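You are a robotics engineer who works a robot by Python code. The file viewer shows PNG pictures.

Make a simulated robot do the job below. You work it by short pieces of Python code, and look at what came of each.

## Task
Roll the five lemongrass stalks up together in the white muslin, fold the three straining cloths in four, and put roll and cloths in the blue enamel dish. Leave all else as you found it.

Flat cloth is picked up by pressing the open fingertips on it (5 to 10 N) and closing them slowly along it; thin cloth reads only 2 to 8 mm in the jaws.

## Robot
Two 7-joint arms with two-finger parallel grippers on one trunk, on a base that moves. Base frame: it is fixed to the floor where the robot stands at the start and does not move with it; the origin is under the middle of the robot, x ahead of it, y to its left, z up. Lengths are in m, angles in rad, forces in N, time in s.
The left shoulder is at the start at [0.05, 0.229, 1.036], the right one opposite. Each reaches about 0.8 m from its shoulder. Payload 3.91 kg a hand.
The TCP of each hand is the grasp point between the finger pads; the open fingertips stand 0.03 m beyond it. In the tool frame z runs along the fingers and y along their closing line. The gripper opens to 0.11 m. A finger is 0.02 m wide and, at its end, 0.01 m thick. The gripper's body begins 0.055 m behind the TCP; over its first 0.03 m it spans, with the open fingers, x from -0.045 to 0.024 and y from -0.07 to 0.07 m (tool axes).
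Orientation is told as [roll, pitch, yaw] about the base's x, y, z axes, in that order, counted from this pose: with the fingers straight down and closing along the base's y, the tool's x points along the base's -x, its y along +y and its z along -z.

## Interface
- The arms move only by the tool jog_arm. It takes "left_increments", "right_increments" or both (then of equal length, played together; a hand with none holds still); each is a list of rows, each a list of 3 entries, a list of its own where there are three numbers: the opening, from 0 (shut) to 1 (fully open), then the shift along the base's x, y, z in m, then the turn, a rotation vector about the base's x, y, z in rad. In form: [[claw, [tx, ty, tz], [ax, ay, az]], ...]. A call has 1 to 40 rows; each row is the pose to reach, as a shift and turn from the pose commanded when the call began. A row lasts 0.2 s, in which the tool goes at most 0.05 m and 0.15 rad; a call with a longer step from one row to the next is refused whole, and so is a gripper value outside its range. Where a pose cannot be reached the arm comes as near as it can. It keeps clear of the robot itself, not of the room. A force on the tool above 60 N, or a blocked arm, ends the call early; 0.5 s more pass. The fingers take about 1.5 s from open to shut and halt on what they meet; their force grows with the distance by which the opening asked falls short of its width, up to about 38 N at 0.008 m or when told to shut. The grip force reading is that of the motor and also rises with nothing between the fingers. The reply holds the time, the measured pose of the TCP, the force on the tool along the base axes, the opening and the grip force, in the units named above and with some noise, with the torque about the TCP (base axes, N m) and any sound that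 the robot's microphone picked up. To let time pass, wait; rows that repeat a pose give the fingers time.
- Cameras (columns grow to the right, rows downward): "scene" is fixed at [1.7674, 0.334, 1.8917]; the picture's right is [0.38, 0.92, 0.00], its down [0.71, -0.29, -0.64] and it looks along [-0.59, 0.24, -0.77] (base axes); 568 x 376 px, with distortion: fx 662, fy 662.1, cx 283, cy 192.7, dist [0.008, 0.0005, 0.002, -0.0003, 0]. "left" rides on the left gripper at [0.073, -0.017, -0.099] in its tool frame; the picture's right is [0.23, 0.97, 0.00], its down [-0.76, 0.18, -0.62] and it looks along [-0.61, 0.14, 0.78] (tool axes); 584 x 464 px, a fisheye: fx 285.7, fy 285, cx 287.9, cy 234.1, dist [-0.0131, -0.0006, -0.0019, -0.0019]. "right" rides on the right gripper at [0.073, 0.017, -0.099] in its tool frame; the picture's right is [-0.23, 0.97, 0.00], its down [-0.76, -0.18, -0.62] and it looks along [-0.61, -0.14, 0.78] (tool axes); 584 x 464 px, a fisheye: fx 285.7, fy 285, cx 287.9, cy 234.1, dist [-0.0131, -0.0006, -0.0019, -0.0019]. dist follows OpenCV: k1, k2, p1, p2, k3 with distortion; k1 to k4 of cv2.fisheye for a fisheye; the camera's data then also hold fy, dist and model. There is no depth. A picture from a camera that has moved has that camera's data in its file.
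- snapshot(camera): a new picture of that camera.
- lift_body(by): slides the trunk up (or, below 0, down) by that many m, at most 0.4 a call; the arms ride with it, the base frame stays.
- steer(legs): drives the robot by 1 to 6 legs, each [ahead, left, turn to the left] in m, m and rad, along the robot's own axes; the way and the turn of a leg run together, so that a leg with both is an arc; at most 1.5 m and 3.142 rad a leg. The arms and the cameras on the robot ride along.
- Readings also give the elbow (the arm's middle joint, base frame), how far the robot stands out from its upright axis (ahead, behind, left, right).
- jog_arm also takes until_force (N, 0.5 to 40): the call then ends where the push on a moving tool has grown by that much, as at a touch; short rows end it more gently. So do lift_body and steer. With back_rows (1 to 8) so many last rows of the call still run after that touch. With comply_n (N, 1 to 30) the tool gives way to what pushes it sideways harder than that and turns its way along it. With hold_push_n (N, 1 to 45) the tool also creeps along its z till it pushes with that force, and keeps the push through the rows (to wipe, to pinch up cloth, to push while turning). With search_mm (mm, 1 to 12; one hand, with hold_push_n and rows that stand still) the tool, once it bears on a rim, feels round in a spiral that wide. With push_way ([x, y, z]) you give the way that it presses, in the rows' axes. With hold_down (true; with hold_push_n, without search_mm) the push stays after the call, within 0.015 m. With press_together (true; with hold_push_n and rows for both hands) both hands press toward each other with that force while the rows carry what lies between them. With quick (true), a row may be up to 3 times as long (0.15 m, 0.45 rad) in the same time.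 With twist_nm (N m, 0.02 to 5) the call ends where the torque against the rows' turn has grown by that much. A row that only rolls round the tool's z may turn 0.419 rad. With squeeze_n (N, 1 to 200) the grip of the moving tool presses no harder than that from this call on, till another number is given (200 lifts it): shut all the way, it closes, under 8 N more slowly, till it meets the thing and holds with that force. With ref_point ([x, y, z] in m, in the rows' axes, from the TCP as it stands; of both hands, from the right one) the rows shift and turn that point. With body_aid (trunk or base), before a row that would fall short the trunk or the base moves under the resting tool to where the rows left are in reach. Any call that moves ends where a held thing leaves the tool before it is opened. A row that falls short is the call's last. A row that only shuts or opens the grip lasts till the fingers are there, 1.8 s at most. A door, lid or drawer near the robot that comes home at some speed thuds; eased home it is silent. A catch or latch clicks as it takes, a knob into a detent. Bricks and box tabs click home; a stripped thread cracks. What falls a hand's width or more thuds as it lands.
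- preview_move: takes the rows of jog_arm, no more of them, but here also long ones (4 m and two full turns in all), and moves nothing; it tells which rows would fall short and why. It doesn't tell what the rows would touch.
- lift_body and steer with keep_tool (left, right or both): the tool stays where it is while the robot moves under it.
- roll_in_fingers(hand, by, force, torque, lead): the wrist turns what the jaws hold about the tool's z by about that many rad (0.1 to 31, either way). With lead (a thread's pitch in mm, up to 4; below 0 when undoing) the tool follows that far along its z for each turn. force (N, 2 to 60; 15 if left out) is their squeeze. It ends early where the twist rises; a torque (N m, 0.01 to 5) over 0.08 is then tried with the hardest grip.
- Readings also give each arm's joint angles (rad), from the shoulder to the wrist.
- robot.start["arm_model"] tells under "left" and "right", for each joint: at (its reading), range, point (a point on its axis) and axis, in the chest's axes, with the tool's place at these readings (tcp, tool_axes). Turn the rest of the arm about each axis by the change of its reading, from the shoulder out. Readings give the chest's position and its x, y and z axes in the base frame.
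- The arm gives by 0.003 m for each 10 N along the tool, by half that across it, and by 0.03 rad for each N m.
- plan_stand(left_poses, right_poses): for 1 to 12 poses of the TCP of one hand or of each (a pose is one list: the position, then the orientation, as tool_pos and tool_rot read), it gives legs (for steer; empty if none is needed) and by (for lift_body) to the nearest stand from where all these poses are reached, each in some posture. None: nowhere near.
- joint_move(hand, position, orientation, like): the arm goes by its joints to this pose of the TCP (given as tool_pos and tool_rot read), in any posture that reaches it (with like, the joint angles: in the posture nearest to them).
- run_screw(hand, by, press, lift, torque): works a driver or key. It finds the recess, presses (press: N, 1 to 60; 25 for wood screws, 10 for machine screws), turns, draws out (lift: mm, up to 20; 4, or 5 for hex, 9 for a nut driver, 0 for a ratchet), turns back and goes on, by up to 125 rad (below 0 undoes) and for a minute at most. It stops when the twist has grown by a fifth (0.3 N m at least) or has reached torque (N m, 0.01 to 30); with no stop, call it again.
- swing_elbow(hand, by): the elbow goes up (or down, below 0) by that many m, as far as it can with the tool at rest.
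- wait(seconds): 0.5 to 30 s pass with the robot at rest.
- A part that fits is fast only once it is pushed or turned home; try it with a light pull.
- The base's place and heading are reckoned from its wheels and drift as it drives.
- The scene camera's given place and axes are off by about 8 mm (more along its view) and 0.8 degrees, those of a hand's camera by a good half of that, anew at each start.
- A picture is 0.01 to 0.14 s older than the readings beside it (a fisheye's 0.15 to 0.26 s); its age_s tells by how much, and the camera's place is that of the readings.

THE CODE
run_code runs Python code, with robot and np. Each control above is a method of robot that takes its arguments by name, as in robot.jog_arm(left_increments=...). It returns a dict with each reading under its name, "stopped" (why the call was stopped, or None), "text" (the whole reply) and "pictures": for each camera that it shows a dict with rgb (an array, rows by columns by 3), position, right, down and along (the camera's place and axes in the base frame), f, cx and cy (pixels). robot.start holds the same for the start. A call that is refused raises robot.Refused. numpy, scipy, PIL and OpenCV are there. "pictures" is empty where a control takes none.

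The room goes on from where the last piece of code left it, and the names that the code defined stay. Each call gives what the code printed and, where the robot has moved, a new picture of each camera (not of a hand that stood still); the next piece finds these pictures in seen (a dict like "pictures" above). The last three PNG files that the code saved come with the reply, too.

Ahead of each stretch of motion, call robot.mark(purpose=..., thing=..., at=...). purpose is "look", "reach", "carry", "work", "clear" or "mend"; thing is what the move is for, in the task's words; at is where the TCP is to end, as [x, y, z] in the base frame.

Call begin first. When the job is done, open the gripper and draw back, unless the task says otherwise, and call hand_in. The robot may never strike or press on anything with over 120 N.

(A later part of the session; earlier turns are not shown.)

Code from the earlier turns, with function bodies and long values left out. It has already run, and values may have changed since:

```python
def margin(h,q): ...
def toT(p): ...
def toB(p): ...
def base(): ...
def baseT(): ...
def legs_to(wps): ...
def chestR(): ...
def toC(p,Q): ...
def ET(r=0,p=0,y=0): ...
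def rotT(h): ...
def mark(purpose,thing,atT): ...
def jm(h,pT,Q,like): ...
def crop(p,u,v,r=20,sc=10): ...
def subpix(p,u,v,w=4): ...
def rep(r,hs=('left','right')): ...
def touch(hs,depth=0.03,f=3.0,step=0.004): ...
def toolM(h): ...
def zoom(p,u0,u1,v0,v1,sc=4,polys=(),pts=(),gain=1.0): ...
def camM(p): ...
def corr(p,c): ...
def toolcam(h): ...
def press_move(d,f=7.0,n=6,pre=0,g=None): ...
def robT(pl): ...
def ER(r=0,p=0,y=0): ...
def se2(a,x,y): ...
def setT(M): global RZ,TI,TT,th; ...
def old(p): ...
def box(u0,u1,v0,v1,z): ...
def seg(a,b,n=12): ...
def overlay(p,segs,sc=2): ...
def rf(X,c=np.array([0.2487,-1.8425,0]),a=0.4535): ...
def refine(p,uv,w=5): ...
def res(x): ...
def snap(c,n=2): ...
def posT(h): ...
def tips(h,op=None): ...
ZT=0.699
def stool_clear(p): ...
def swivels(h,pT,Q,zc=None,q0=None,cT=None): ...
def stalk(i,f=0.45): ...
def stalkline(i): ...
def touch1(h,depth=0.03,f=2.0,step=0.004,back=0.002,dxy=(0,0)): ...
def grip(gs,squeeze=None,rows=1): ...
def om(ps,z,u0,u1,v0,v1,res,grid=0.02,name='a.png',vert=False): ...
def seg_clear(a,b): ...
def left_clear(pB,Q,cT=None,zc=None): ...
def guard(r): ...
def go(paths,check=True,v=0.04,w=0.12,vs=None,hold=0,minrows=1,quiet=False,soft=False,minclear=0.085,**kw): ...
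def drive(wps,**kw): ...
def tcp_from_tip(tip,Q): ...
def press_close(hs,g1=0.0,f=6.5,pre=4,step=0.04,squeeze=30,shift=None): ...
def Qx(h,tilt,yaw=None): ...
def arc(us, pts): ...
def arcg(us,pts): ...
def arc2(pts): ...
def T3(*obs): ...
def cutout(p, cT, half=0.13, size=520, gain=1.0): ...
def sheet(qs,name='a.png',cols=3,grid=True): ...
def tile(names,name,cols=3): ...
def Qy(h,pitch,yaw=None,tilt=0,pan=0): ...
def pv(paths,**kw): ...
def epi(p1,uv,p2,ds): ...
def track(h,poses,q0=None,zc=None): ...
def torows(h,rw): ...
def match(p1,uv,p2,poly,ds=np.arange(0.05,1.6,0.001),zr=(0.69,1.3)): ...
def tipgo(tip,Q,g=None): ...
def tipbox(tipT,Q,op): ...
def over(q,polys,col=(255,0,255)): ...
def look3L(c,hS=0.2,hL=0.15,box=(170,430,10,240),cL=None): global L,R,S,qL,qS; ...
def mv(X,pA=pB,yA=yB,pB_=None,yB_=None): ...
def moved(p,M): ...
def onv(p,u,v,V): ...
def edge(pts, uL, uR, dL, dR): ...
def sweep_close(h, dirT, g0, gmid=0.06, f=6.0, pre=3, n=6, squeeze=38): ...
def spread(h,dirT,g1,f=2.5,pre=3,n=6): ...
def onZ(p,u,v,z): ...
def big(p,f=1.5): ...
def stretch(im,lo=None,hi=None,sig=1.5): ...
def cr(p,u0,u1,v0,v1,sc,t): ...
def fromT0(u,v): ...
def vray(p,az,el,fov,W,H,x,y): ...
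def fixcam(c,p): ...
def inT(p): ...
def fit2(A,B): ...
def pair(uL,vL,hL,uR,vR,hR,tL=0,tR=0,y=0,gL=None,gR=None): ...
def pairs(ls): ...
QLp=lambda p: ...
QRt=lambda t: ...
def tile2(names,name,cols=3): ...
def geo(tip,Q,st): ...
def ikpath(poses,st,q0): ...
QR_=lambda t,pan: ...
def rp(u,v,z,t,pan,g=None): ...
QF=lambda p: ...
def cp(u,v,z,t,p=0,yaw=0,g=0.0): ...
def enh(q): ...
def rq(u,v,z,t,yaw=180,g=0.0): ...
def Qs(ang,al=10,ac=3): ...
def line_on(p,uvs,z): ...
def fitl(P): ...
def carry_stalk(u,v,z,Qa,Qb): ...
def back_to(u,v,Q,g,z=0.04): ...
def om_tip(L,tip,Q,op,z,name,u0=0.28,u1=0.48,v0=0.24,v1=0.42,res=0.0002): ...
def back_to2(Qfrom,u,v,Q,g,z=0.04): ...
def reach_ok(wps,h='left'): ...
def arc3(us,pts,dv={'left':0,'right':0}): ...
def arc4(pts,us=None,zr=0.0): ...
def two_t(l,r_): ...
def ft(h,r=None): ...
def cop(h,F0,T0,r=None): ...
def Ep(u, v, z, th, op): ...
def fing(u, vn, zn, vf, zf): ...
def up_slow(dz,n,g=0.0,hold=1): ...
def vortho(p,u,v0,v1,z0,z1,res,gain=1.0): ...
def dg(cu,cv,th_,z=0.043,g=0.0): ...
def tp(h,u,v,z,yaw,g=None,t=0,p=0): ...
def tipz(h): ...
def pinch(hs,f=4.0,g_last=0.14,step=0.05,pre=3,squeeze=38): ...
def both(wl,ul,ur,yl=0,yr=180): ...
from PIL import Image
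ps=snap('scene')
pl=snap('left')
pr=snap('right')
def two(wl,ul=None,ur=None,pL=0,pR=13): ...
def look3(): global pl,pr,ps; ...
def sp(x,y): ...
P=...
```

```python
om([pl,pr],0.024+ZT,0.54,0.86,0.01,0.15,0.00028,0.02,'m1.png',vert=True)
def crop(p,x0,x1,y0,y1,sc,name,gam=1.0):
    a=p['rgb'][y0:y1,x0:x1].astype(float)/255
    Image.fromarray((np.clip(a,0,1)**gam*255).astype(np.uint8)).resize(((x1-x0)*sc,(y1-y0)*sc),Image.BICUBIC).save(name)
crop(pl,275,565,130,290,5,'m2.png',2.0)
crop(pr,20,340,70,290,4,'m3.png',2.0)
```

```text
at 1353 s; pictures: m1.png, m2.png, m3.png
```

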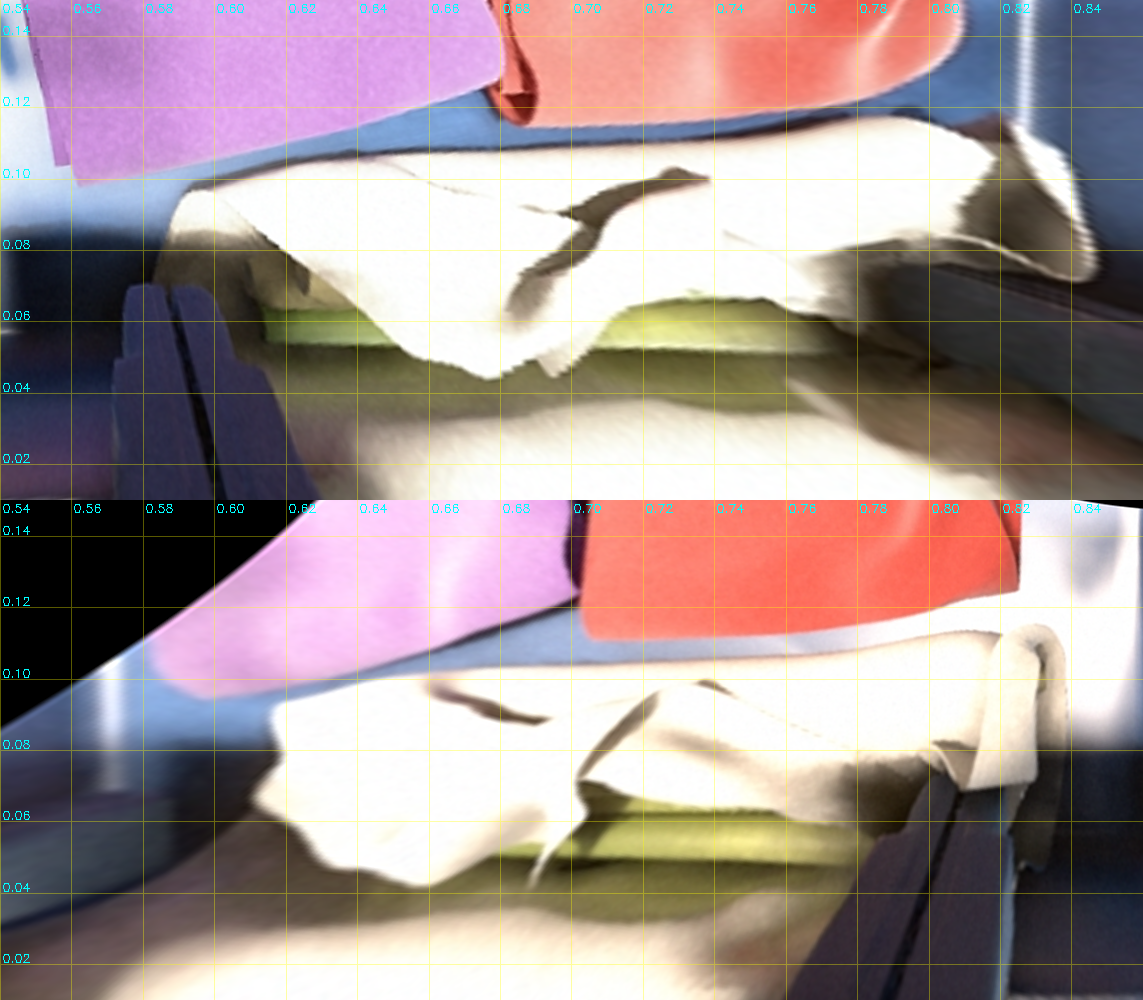

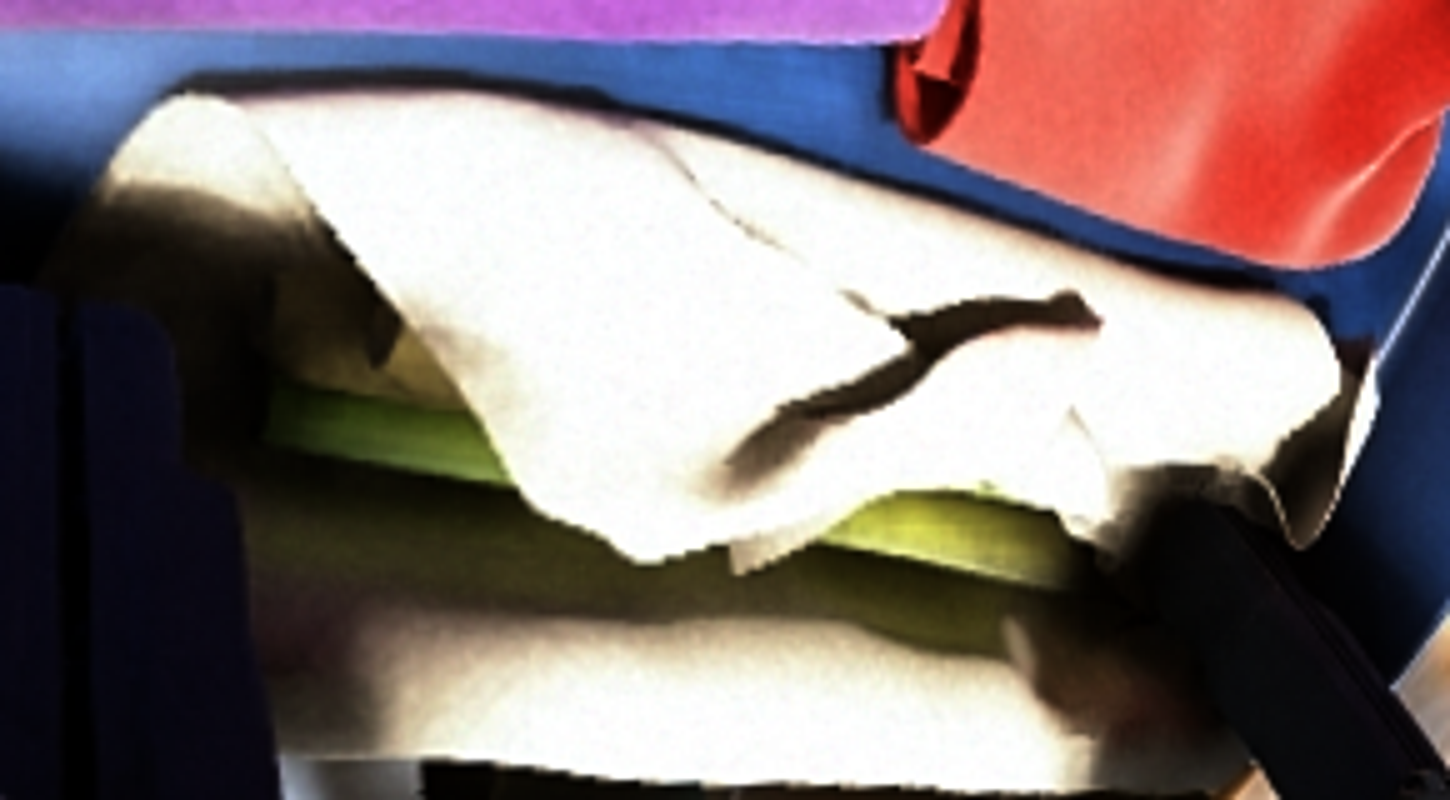

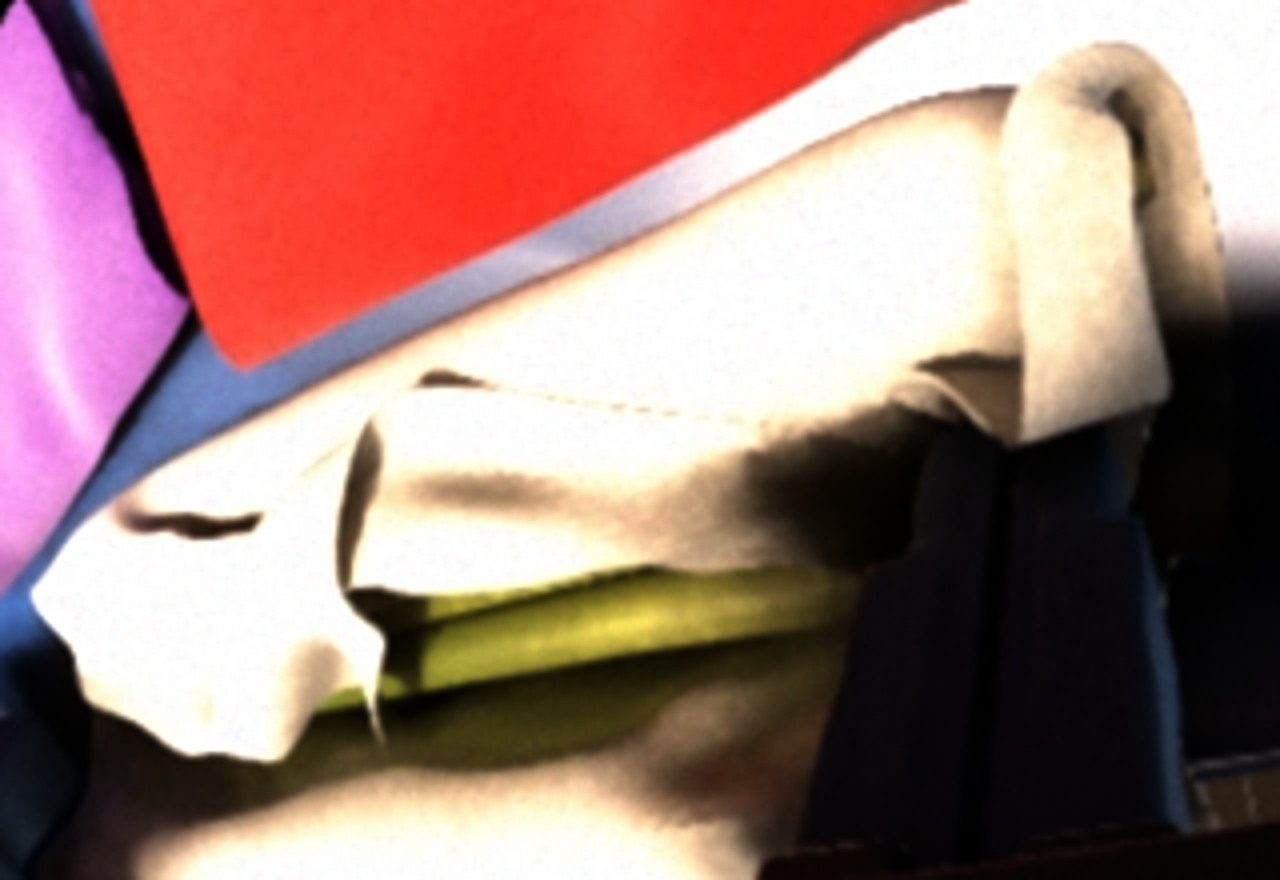

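```python
mark('mend','white muslin',[0.67,0.07,ZT+0.11])
P={'left':[tp('left',0.587,0.066,0.062,-90,0.05,0,-3),tp('left',0.655,0.075,0.083,-90,0.25,0,-3)],
   'right':[tp('right',0.809,0.063,0.05,270,0.03,0,2),tp('right',0.808,0.075,0.078,270,0.25,0,7)]}
pv(P)
r=go(P,v=0.025)
look3()
crop(pl,150,500,120,300,4,'m2.png',1.6)
crop(pr,50,400,110,290,4,'m3.png',1.6)
om([pl,pr],0.026+ZT,0.54,0.86,0.01,0.15,0.00028,0.02,'m1.png',vert=True)
```

```text
4 rows; clear 0.12074551268201 | every row is in reach
t=1354.3 stopped=None
  left [0.6539 0.0747 0.8124] [  3.   -0.3 -89.8] F [-0.2, -0.4, -0.7] open 0.028 gf 0.0
  right [0.8111 0.0745 0.8061] [ -6.9  -0.2 -90.2] F [1.0, 0.0, 0.4] open 0.0277 gf 0.1
  # stops so far: 2
  elbows [ 0.3582 -0.017   1.0129] [1.1276 0.0046 1.0369]
at 1354 s; pictures: scene, right, left, m2.png, m3.png, m1.png
```

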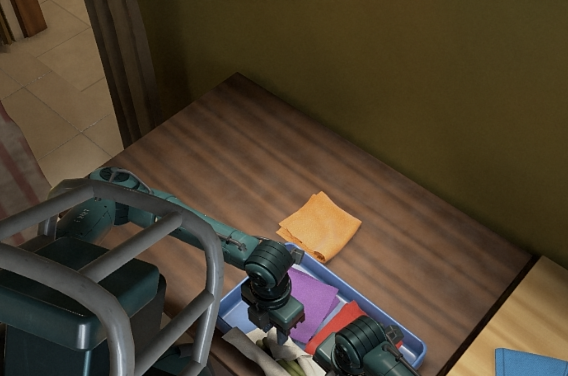

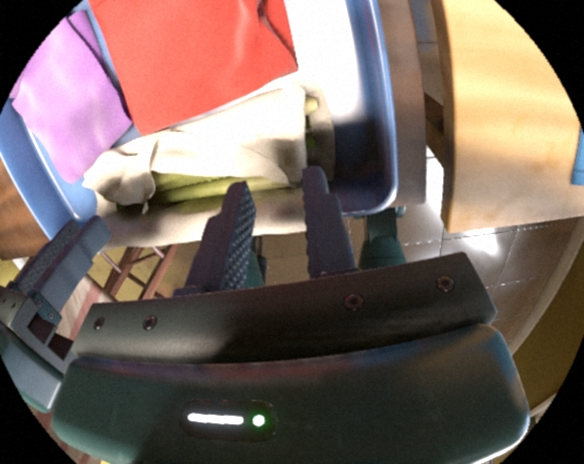

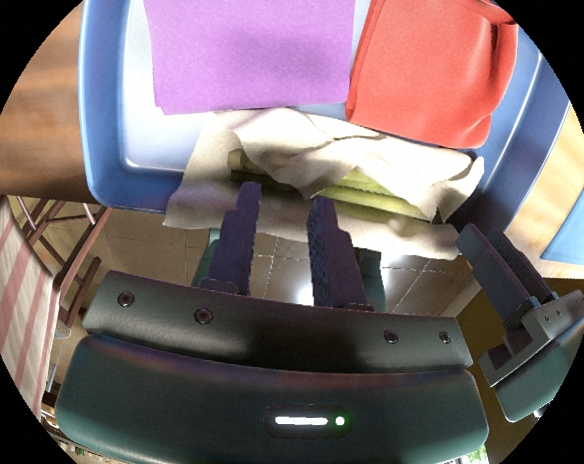

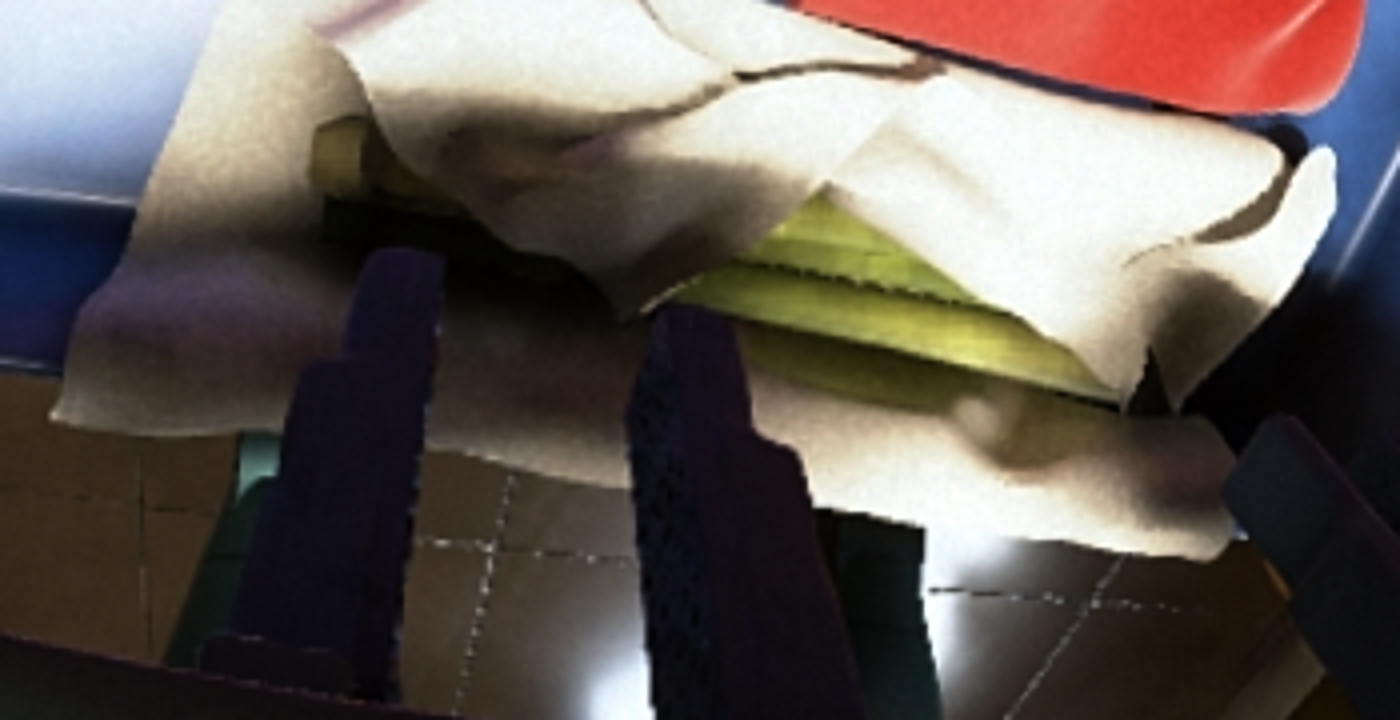

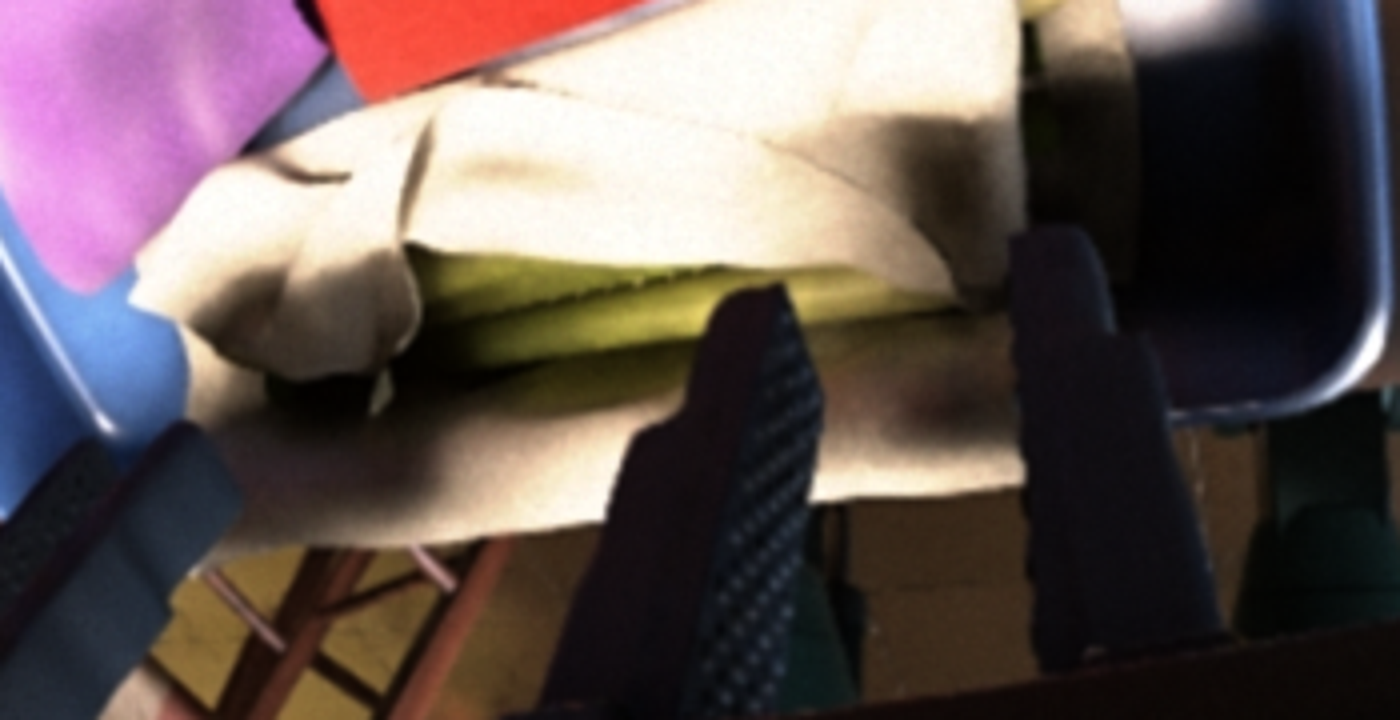

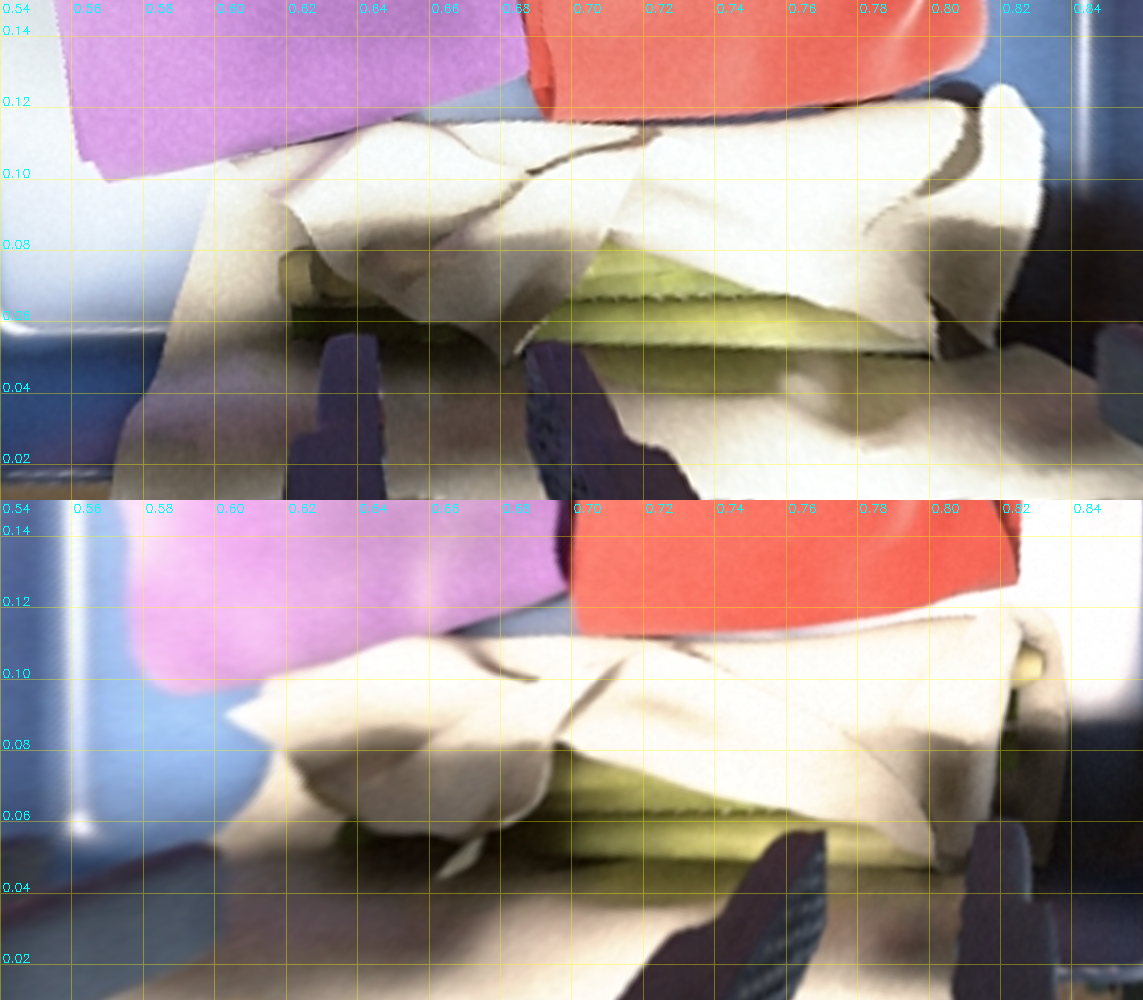

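```python
def L(x,y): return (pl,150+x/4-.5,120+y/4-.5)
def Rr(x,y): return (pr,50+x/4-.5,110+y/4-.5)
for k,(a,b) in {'Lcorner':((640,313),(372,415)),'L side kink':((560,260),(300,378)),'L side far':((325,42),(132,298)),'U left end':((822,185),(405,243)),'hem peak':((935,72),(480,85)),'R U':((1120,410),(965,305)),'R ridge near':((1178,408),(1022,280)),'R ridge far':((1325,150),(1010,-60))}.items():
    X,e=T3(L(*a),Rr(*b)); print(k,X[:2],round(X[2]-ZT,4),e)
crop(pl,400,510,140,260,9,'m2.png',1.0)
crop(pr,250,360,70,210,8,'m3.png',0.8)
Image.fromarray(np.clip(ps['rgb'][296:376,210:350]*1.3,0,255).astype(np.uint8)).resize((1120,640),Image.BICUBIC).save('m1.png')
```

```text
Lcorner [0.68   0.0564] 0.041 [0.0027 0.0027]
L side kink [0.6636 0.0657] 0.0398 [0.0007 0.0007]
L side far [0.618 0.095] 0.0345 [0.0016 0.0016]
U left end [0.7055 0.0879] 0.0368 [0.0012 0.0012]
hem peak [0.7252 0.1095] 0.0219 [0.0016 0.0016]
R U [0.8026 0.0482] 0.0249 [0.0011 0.0011]
R ridge near [0.8145 0.0545] 0.0296 [0.0014 0.0014]
R ridge far [0.8237 0.1178] 0.0238 [0.0073 0.0073]
at 1354 s; pictures: m2.png, m3.png, m1.png
```

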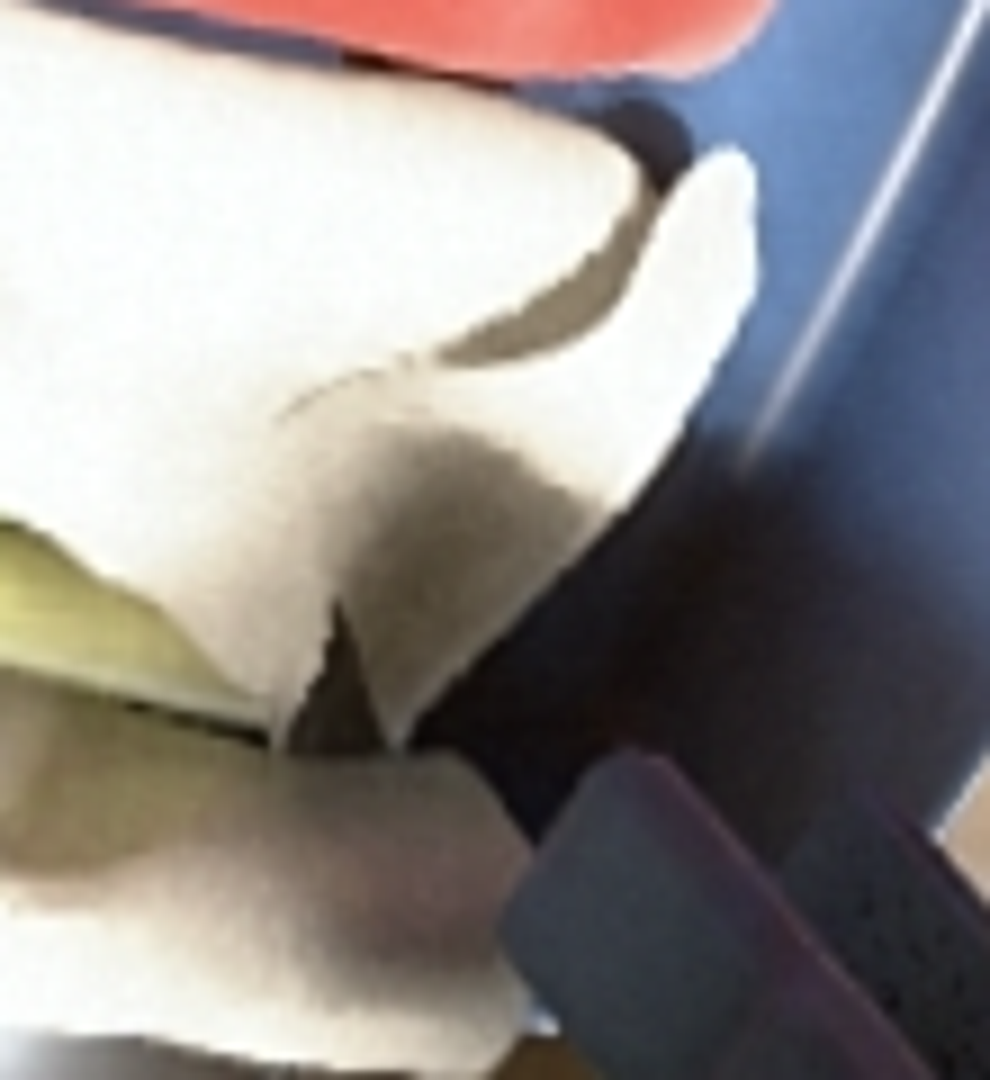

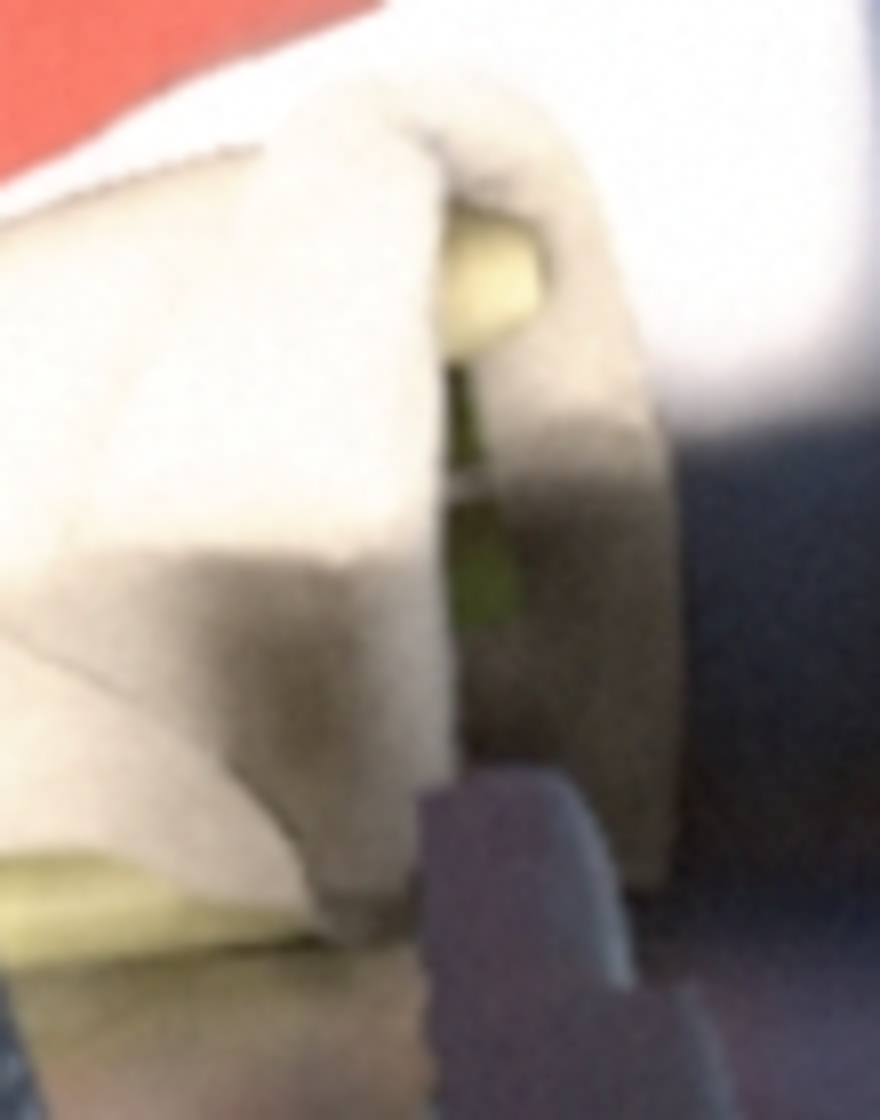

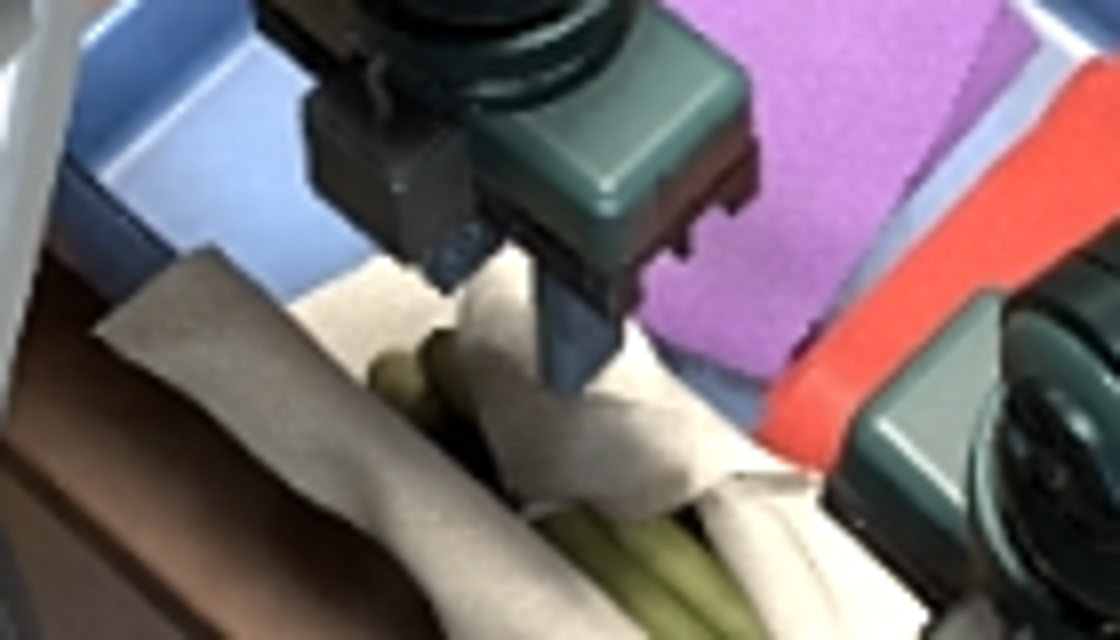

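```python
mark('mend','white muslin',[0.677,0.064,ZT+0.06])
P={'left':[tp('left',0.672,0.067,0.066,-90,0.26,0,0),tp('left',0.677,0.064,0.046,-90,0.26,0,0)],
   'right':[tp('right',0.812,0.072,0.074,270,0.15,0,11),tp('right',0.814,0.070,0.068,270,0.05,0,14)]}
pv(P)
r=go(P,v=0.02,quiet=True)
r=touch1('left',depth=0.027,f=2.0,step=0.003,back=0.001)
print(tipz('left'))
look3()
crop(pl,150,500,100,280,4,'m2.png',1.0)
crop(pr,30,380,90,270,4,'m3.png',1.0)
```

```text
2 rows; clear 0.20638867533060667 | every row is in reach
t=1358.1 stopped=None
  left [0.6767 0.0643 0.7618] [  0.2   0.  -90.3] F [-0.4, -0.4, -0.8] open 0.028 gf 0.1
  # a touch in row 7; it went on from row 10
  # stops so far: 2
0.03280000000000005
at 1358 s; pictures: scene, right, left, m1.png, m2.png, m3.png
```

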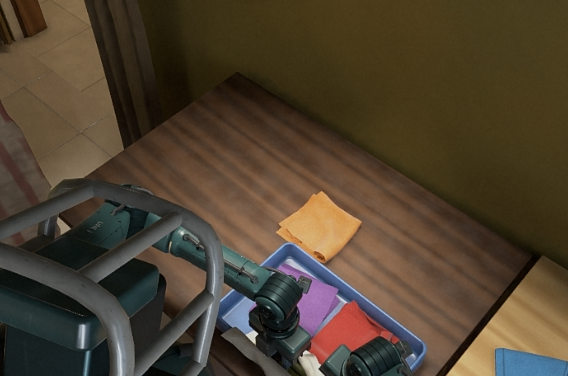

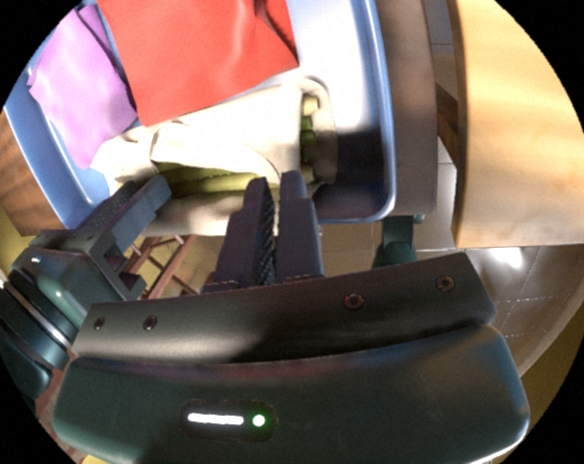

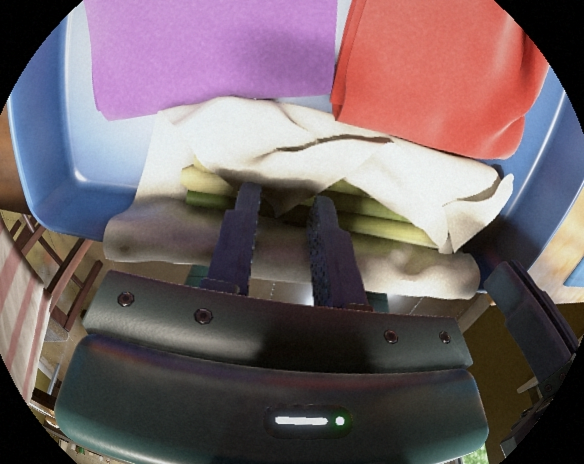

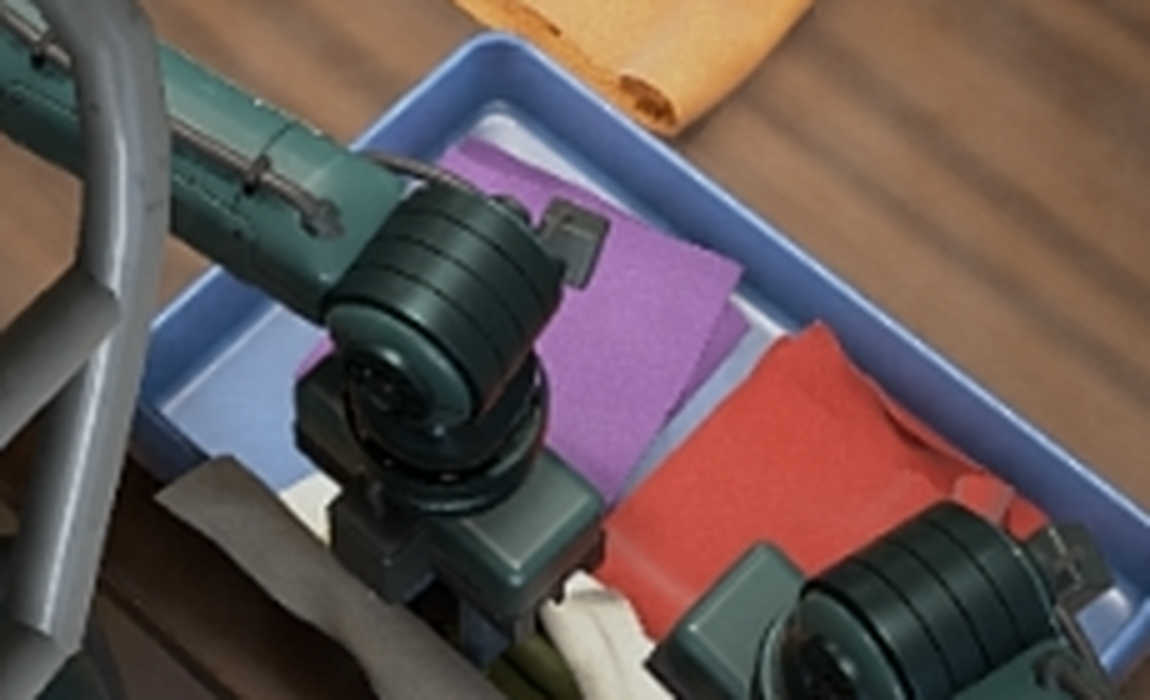

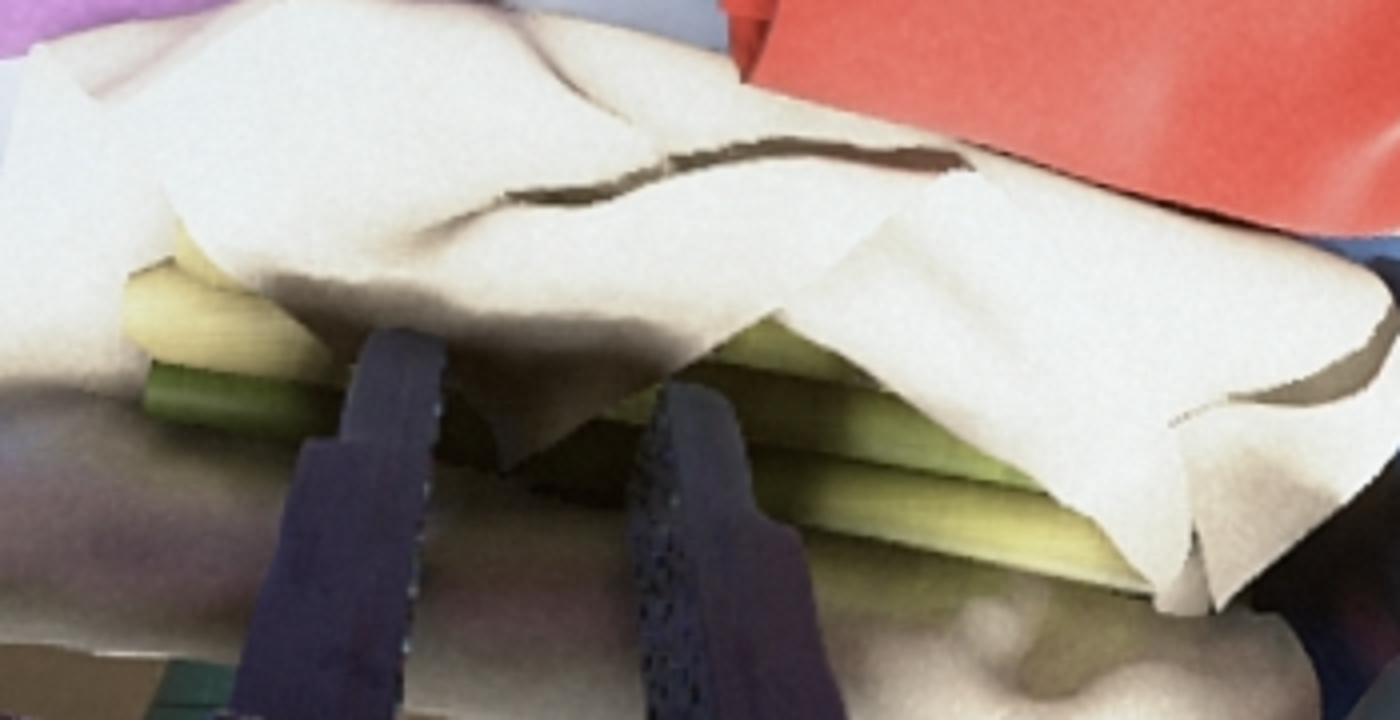

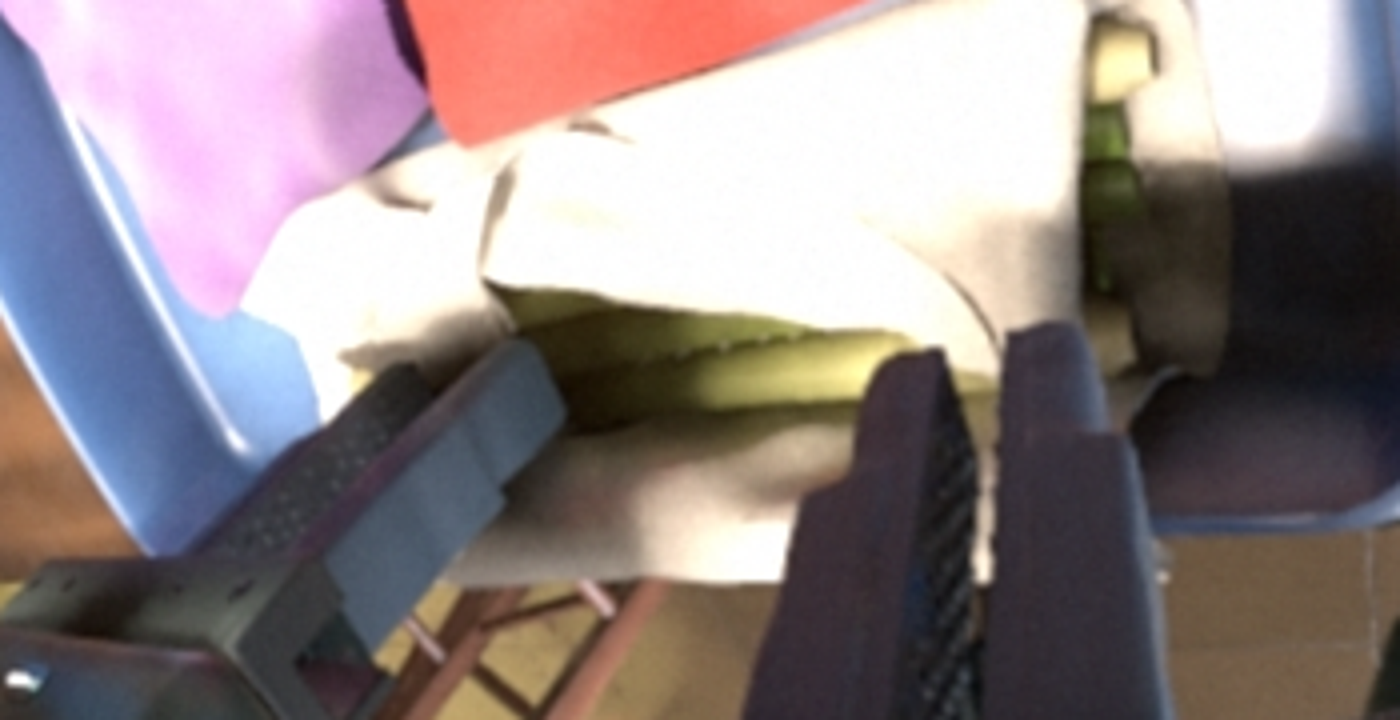

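```python
r=pinch(['left'],f=2.5,g_last=0.14,step=0.04,pre=2)
print(tipz('left'))
look3()
crop(pl,150,500,100,280,4,'m2.png',1.0)
crop(pr,30,380,90,270,4,'m3.png',1.0)
```

```text
t=1360.3 stopped=None
  left [0.6768 0.0647 0.7524] [  0.2   0.2 -90.3] F [-1.2, 0.1, 3.8] open 0.0014 gf 36.9
  # stops so far: 2
0.023399999999999976
at 1360 s; pictures: scene, left, m1.png, m2.png, m3.png
```

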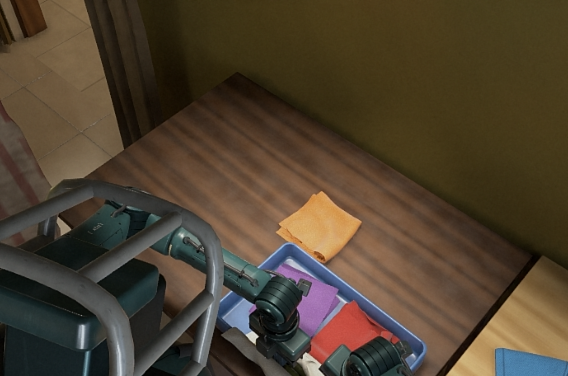

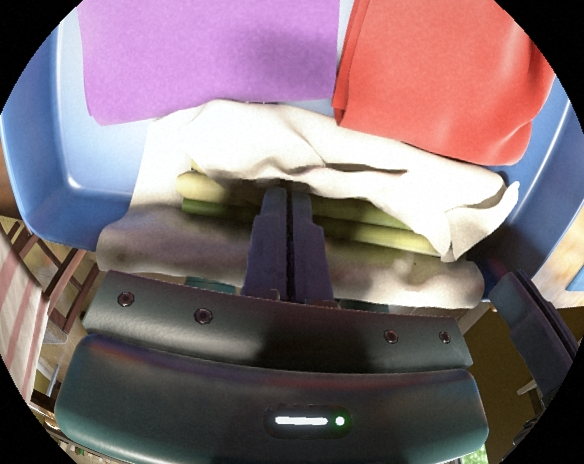

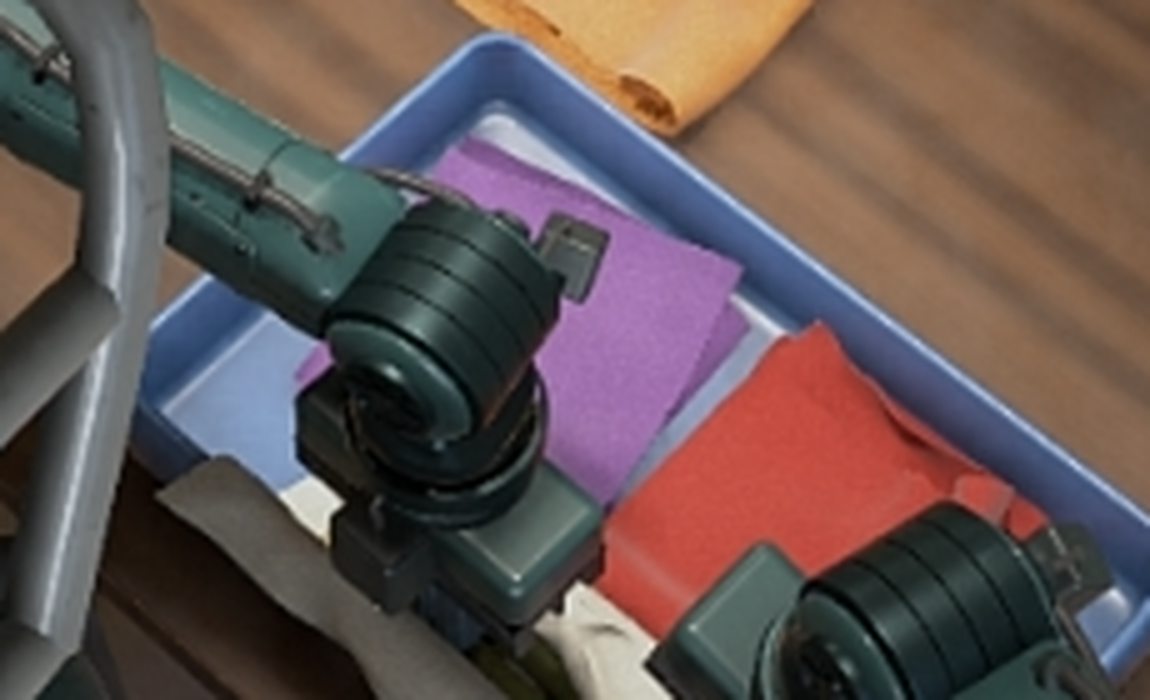

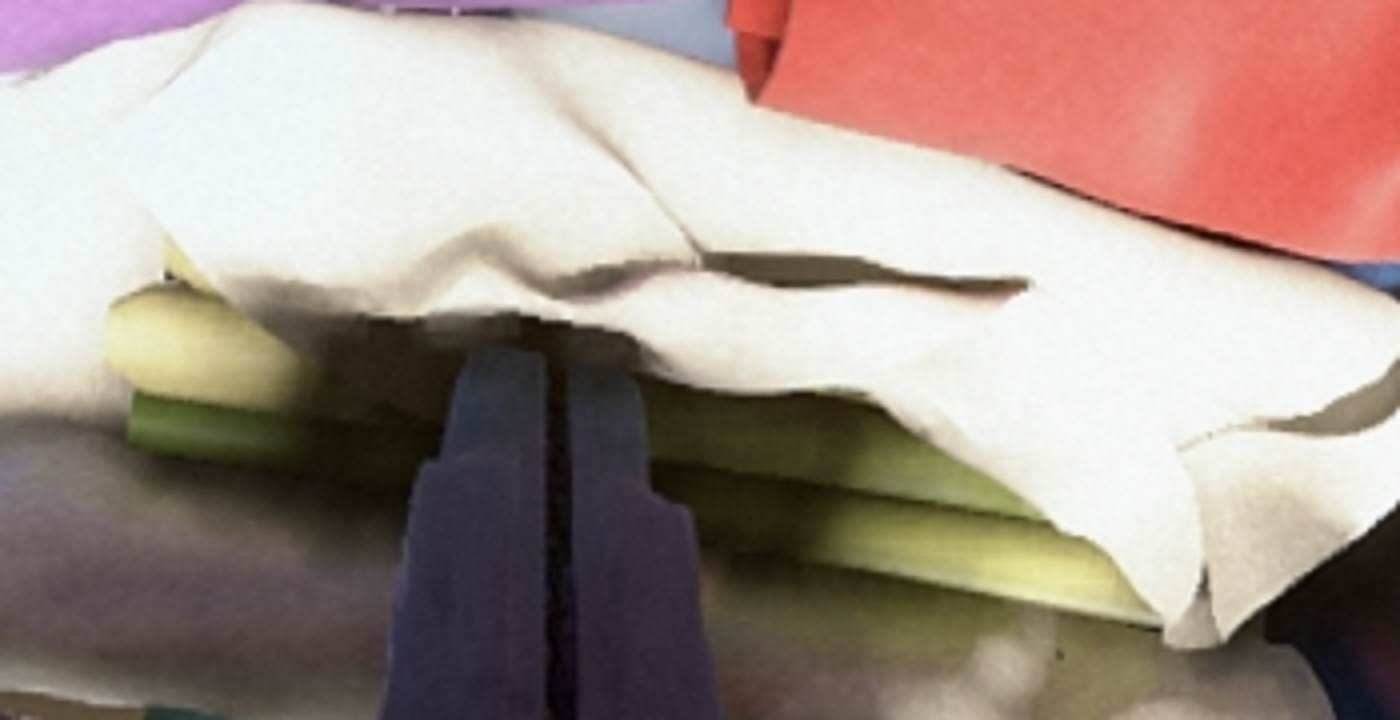

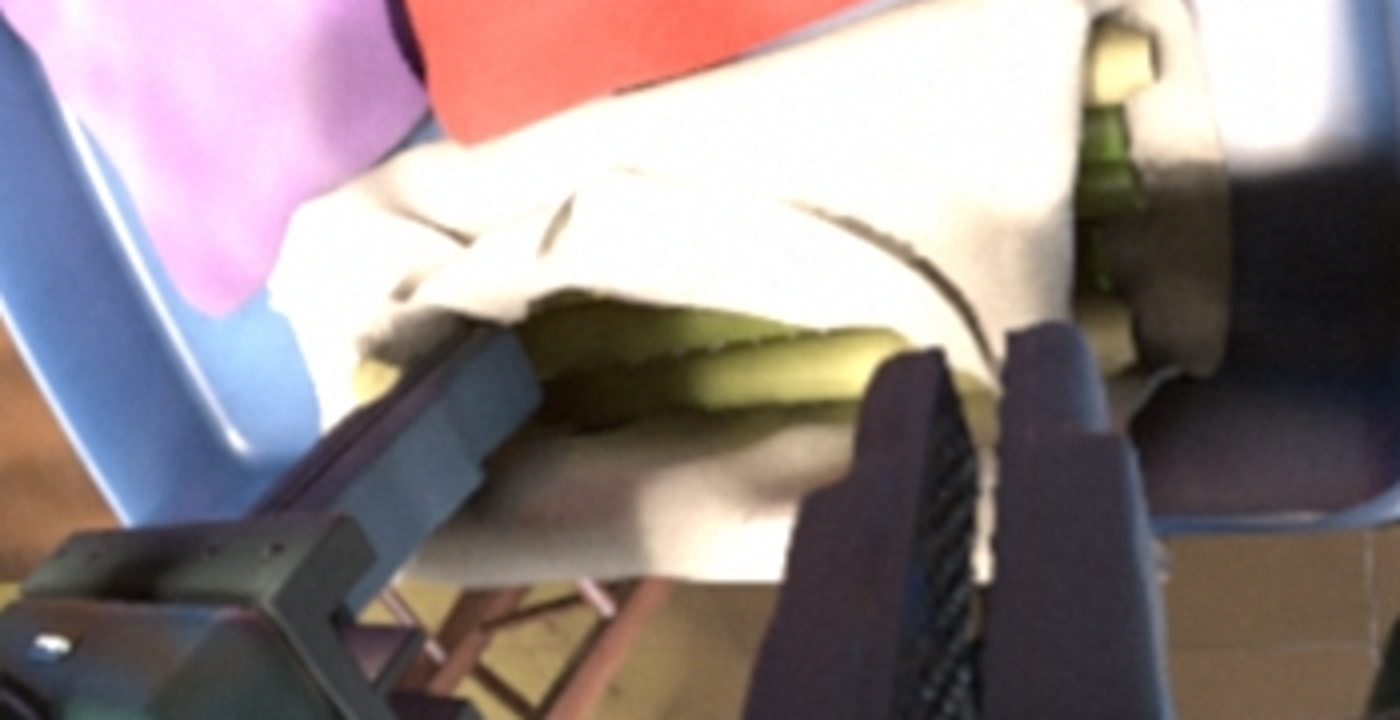

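```python
mark('mend','white muslin',[0.64,0.062,ZT+0.075])
P={'left':[tp('left',0.674,0.064,0.038,-90,0.0,0,0),tp('left',0.642,0.061,0.047,-90,0.0,0,0)],
   'right':[tp('right',0.812,0.070,0.062,270,0.03,0,13),tp('right',0.797,0.066,0.048,270,0.0,0,5)]}
r=go(P,v=0.012)
look3()
crop(pl,170,520,100,280,4,'m2.png',1.3)
crop(pr,30,380,110,290,4,'m3.png',1.3)
```

```text
t=1362.0 stopped=None
  left [0.6417 0.0608 0.774 ] [ -0.3   0.1 -90. ] F [-0.2, -0.2, -0.9] open 0.0014 gf 36.8
  right [0.8    0.0664 0.7766] [ -5.1   0.  -90.2] F [0.8, 0.3, 0.3] open 0.0 gf 29.5
  # stops so far: 2
  elbows [ 0.3568 -0.026   1.0001] [1.1116 0.0063 1.0211]
at 1362 s; pictures: scene, right, left, m1.png, m2.png, m3.png
```

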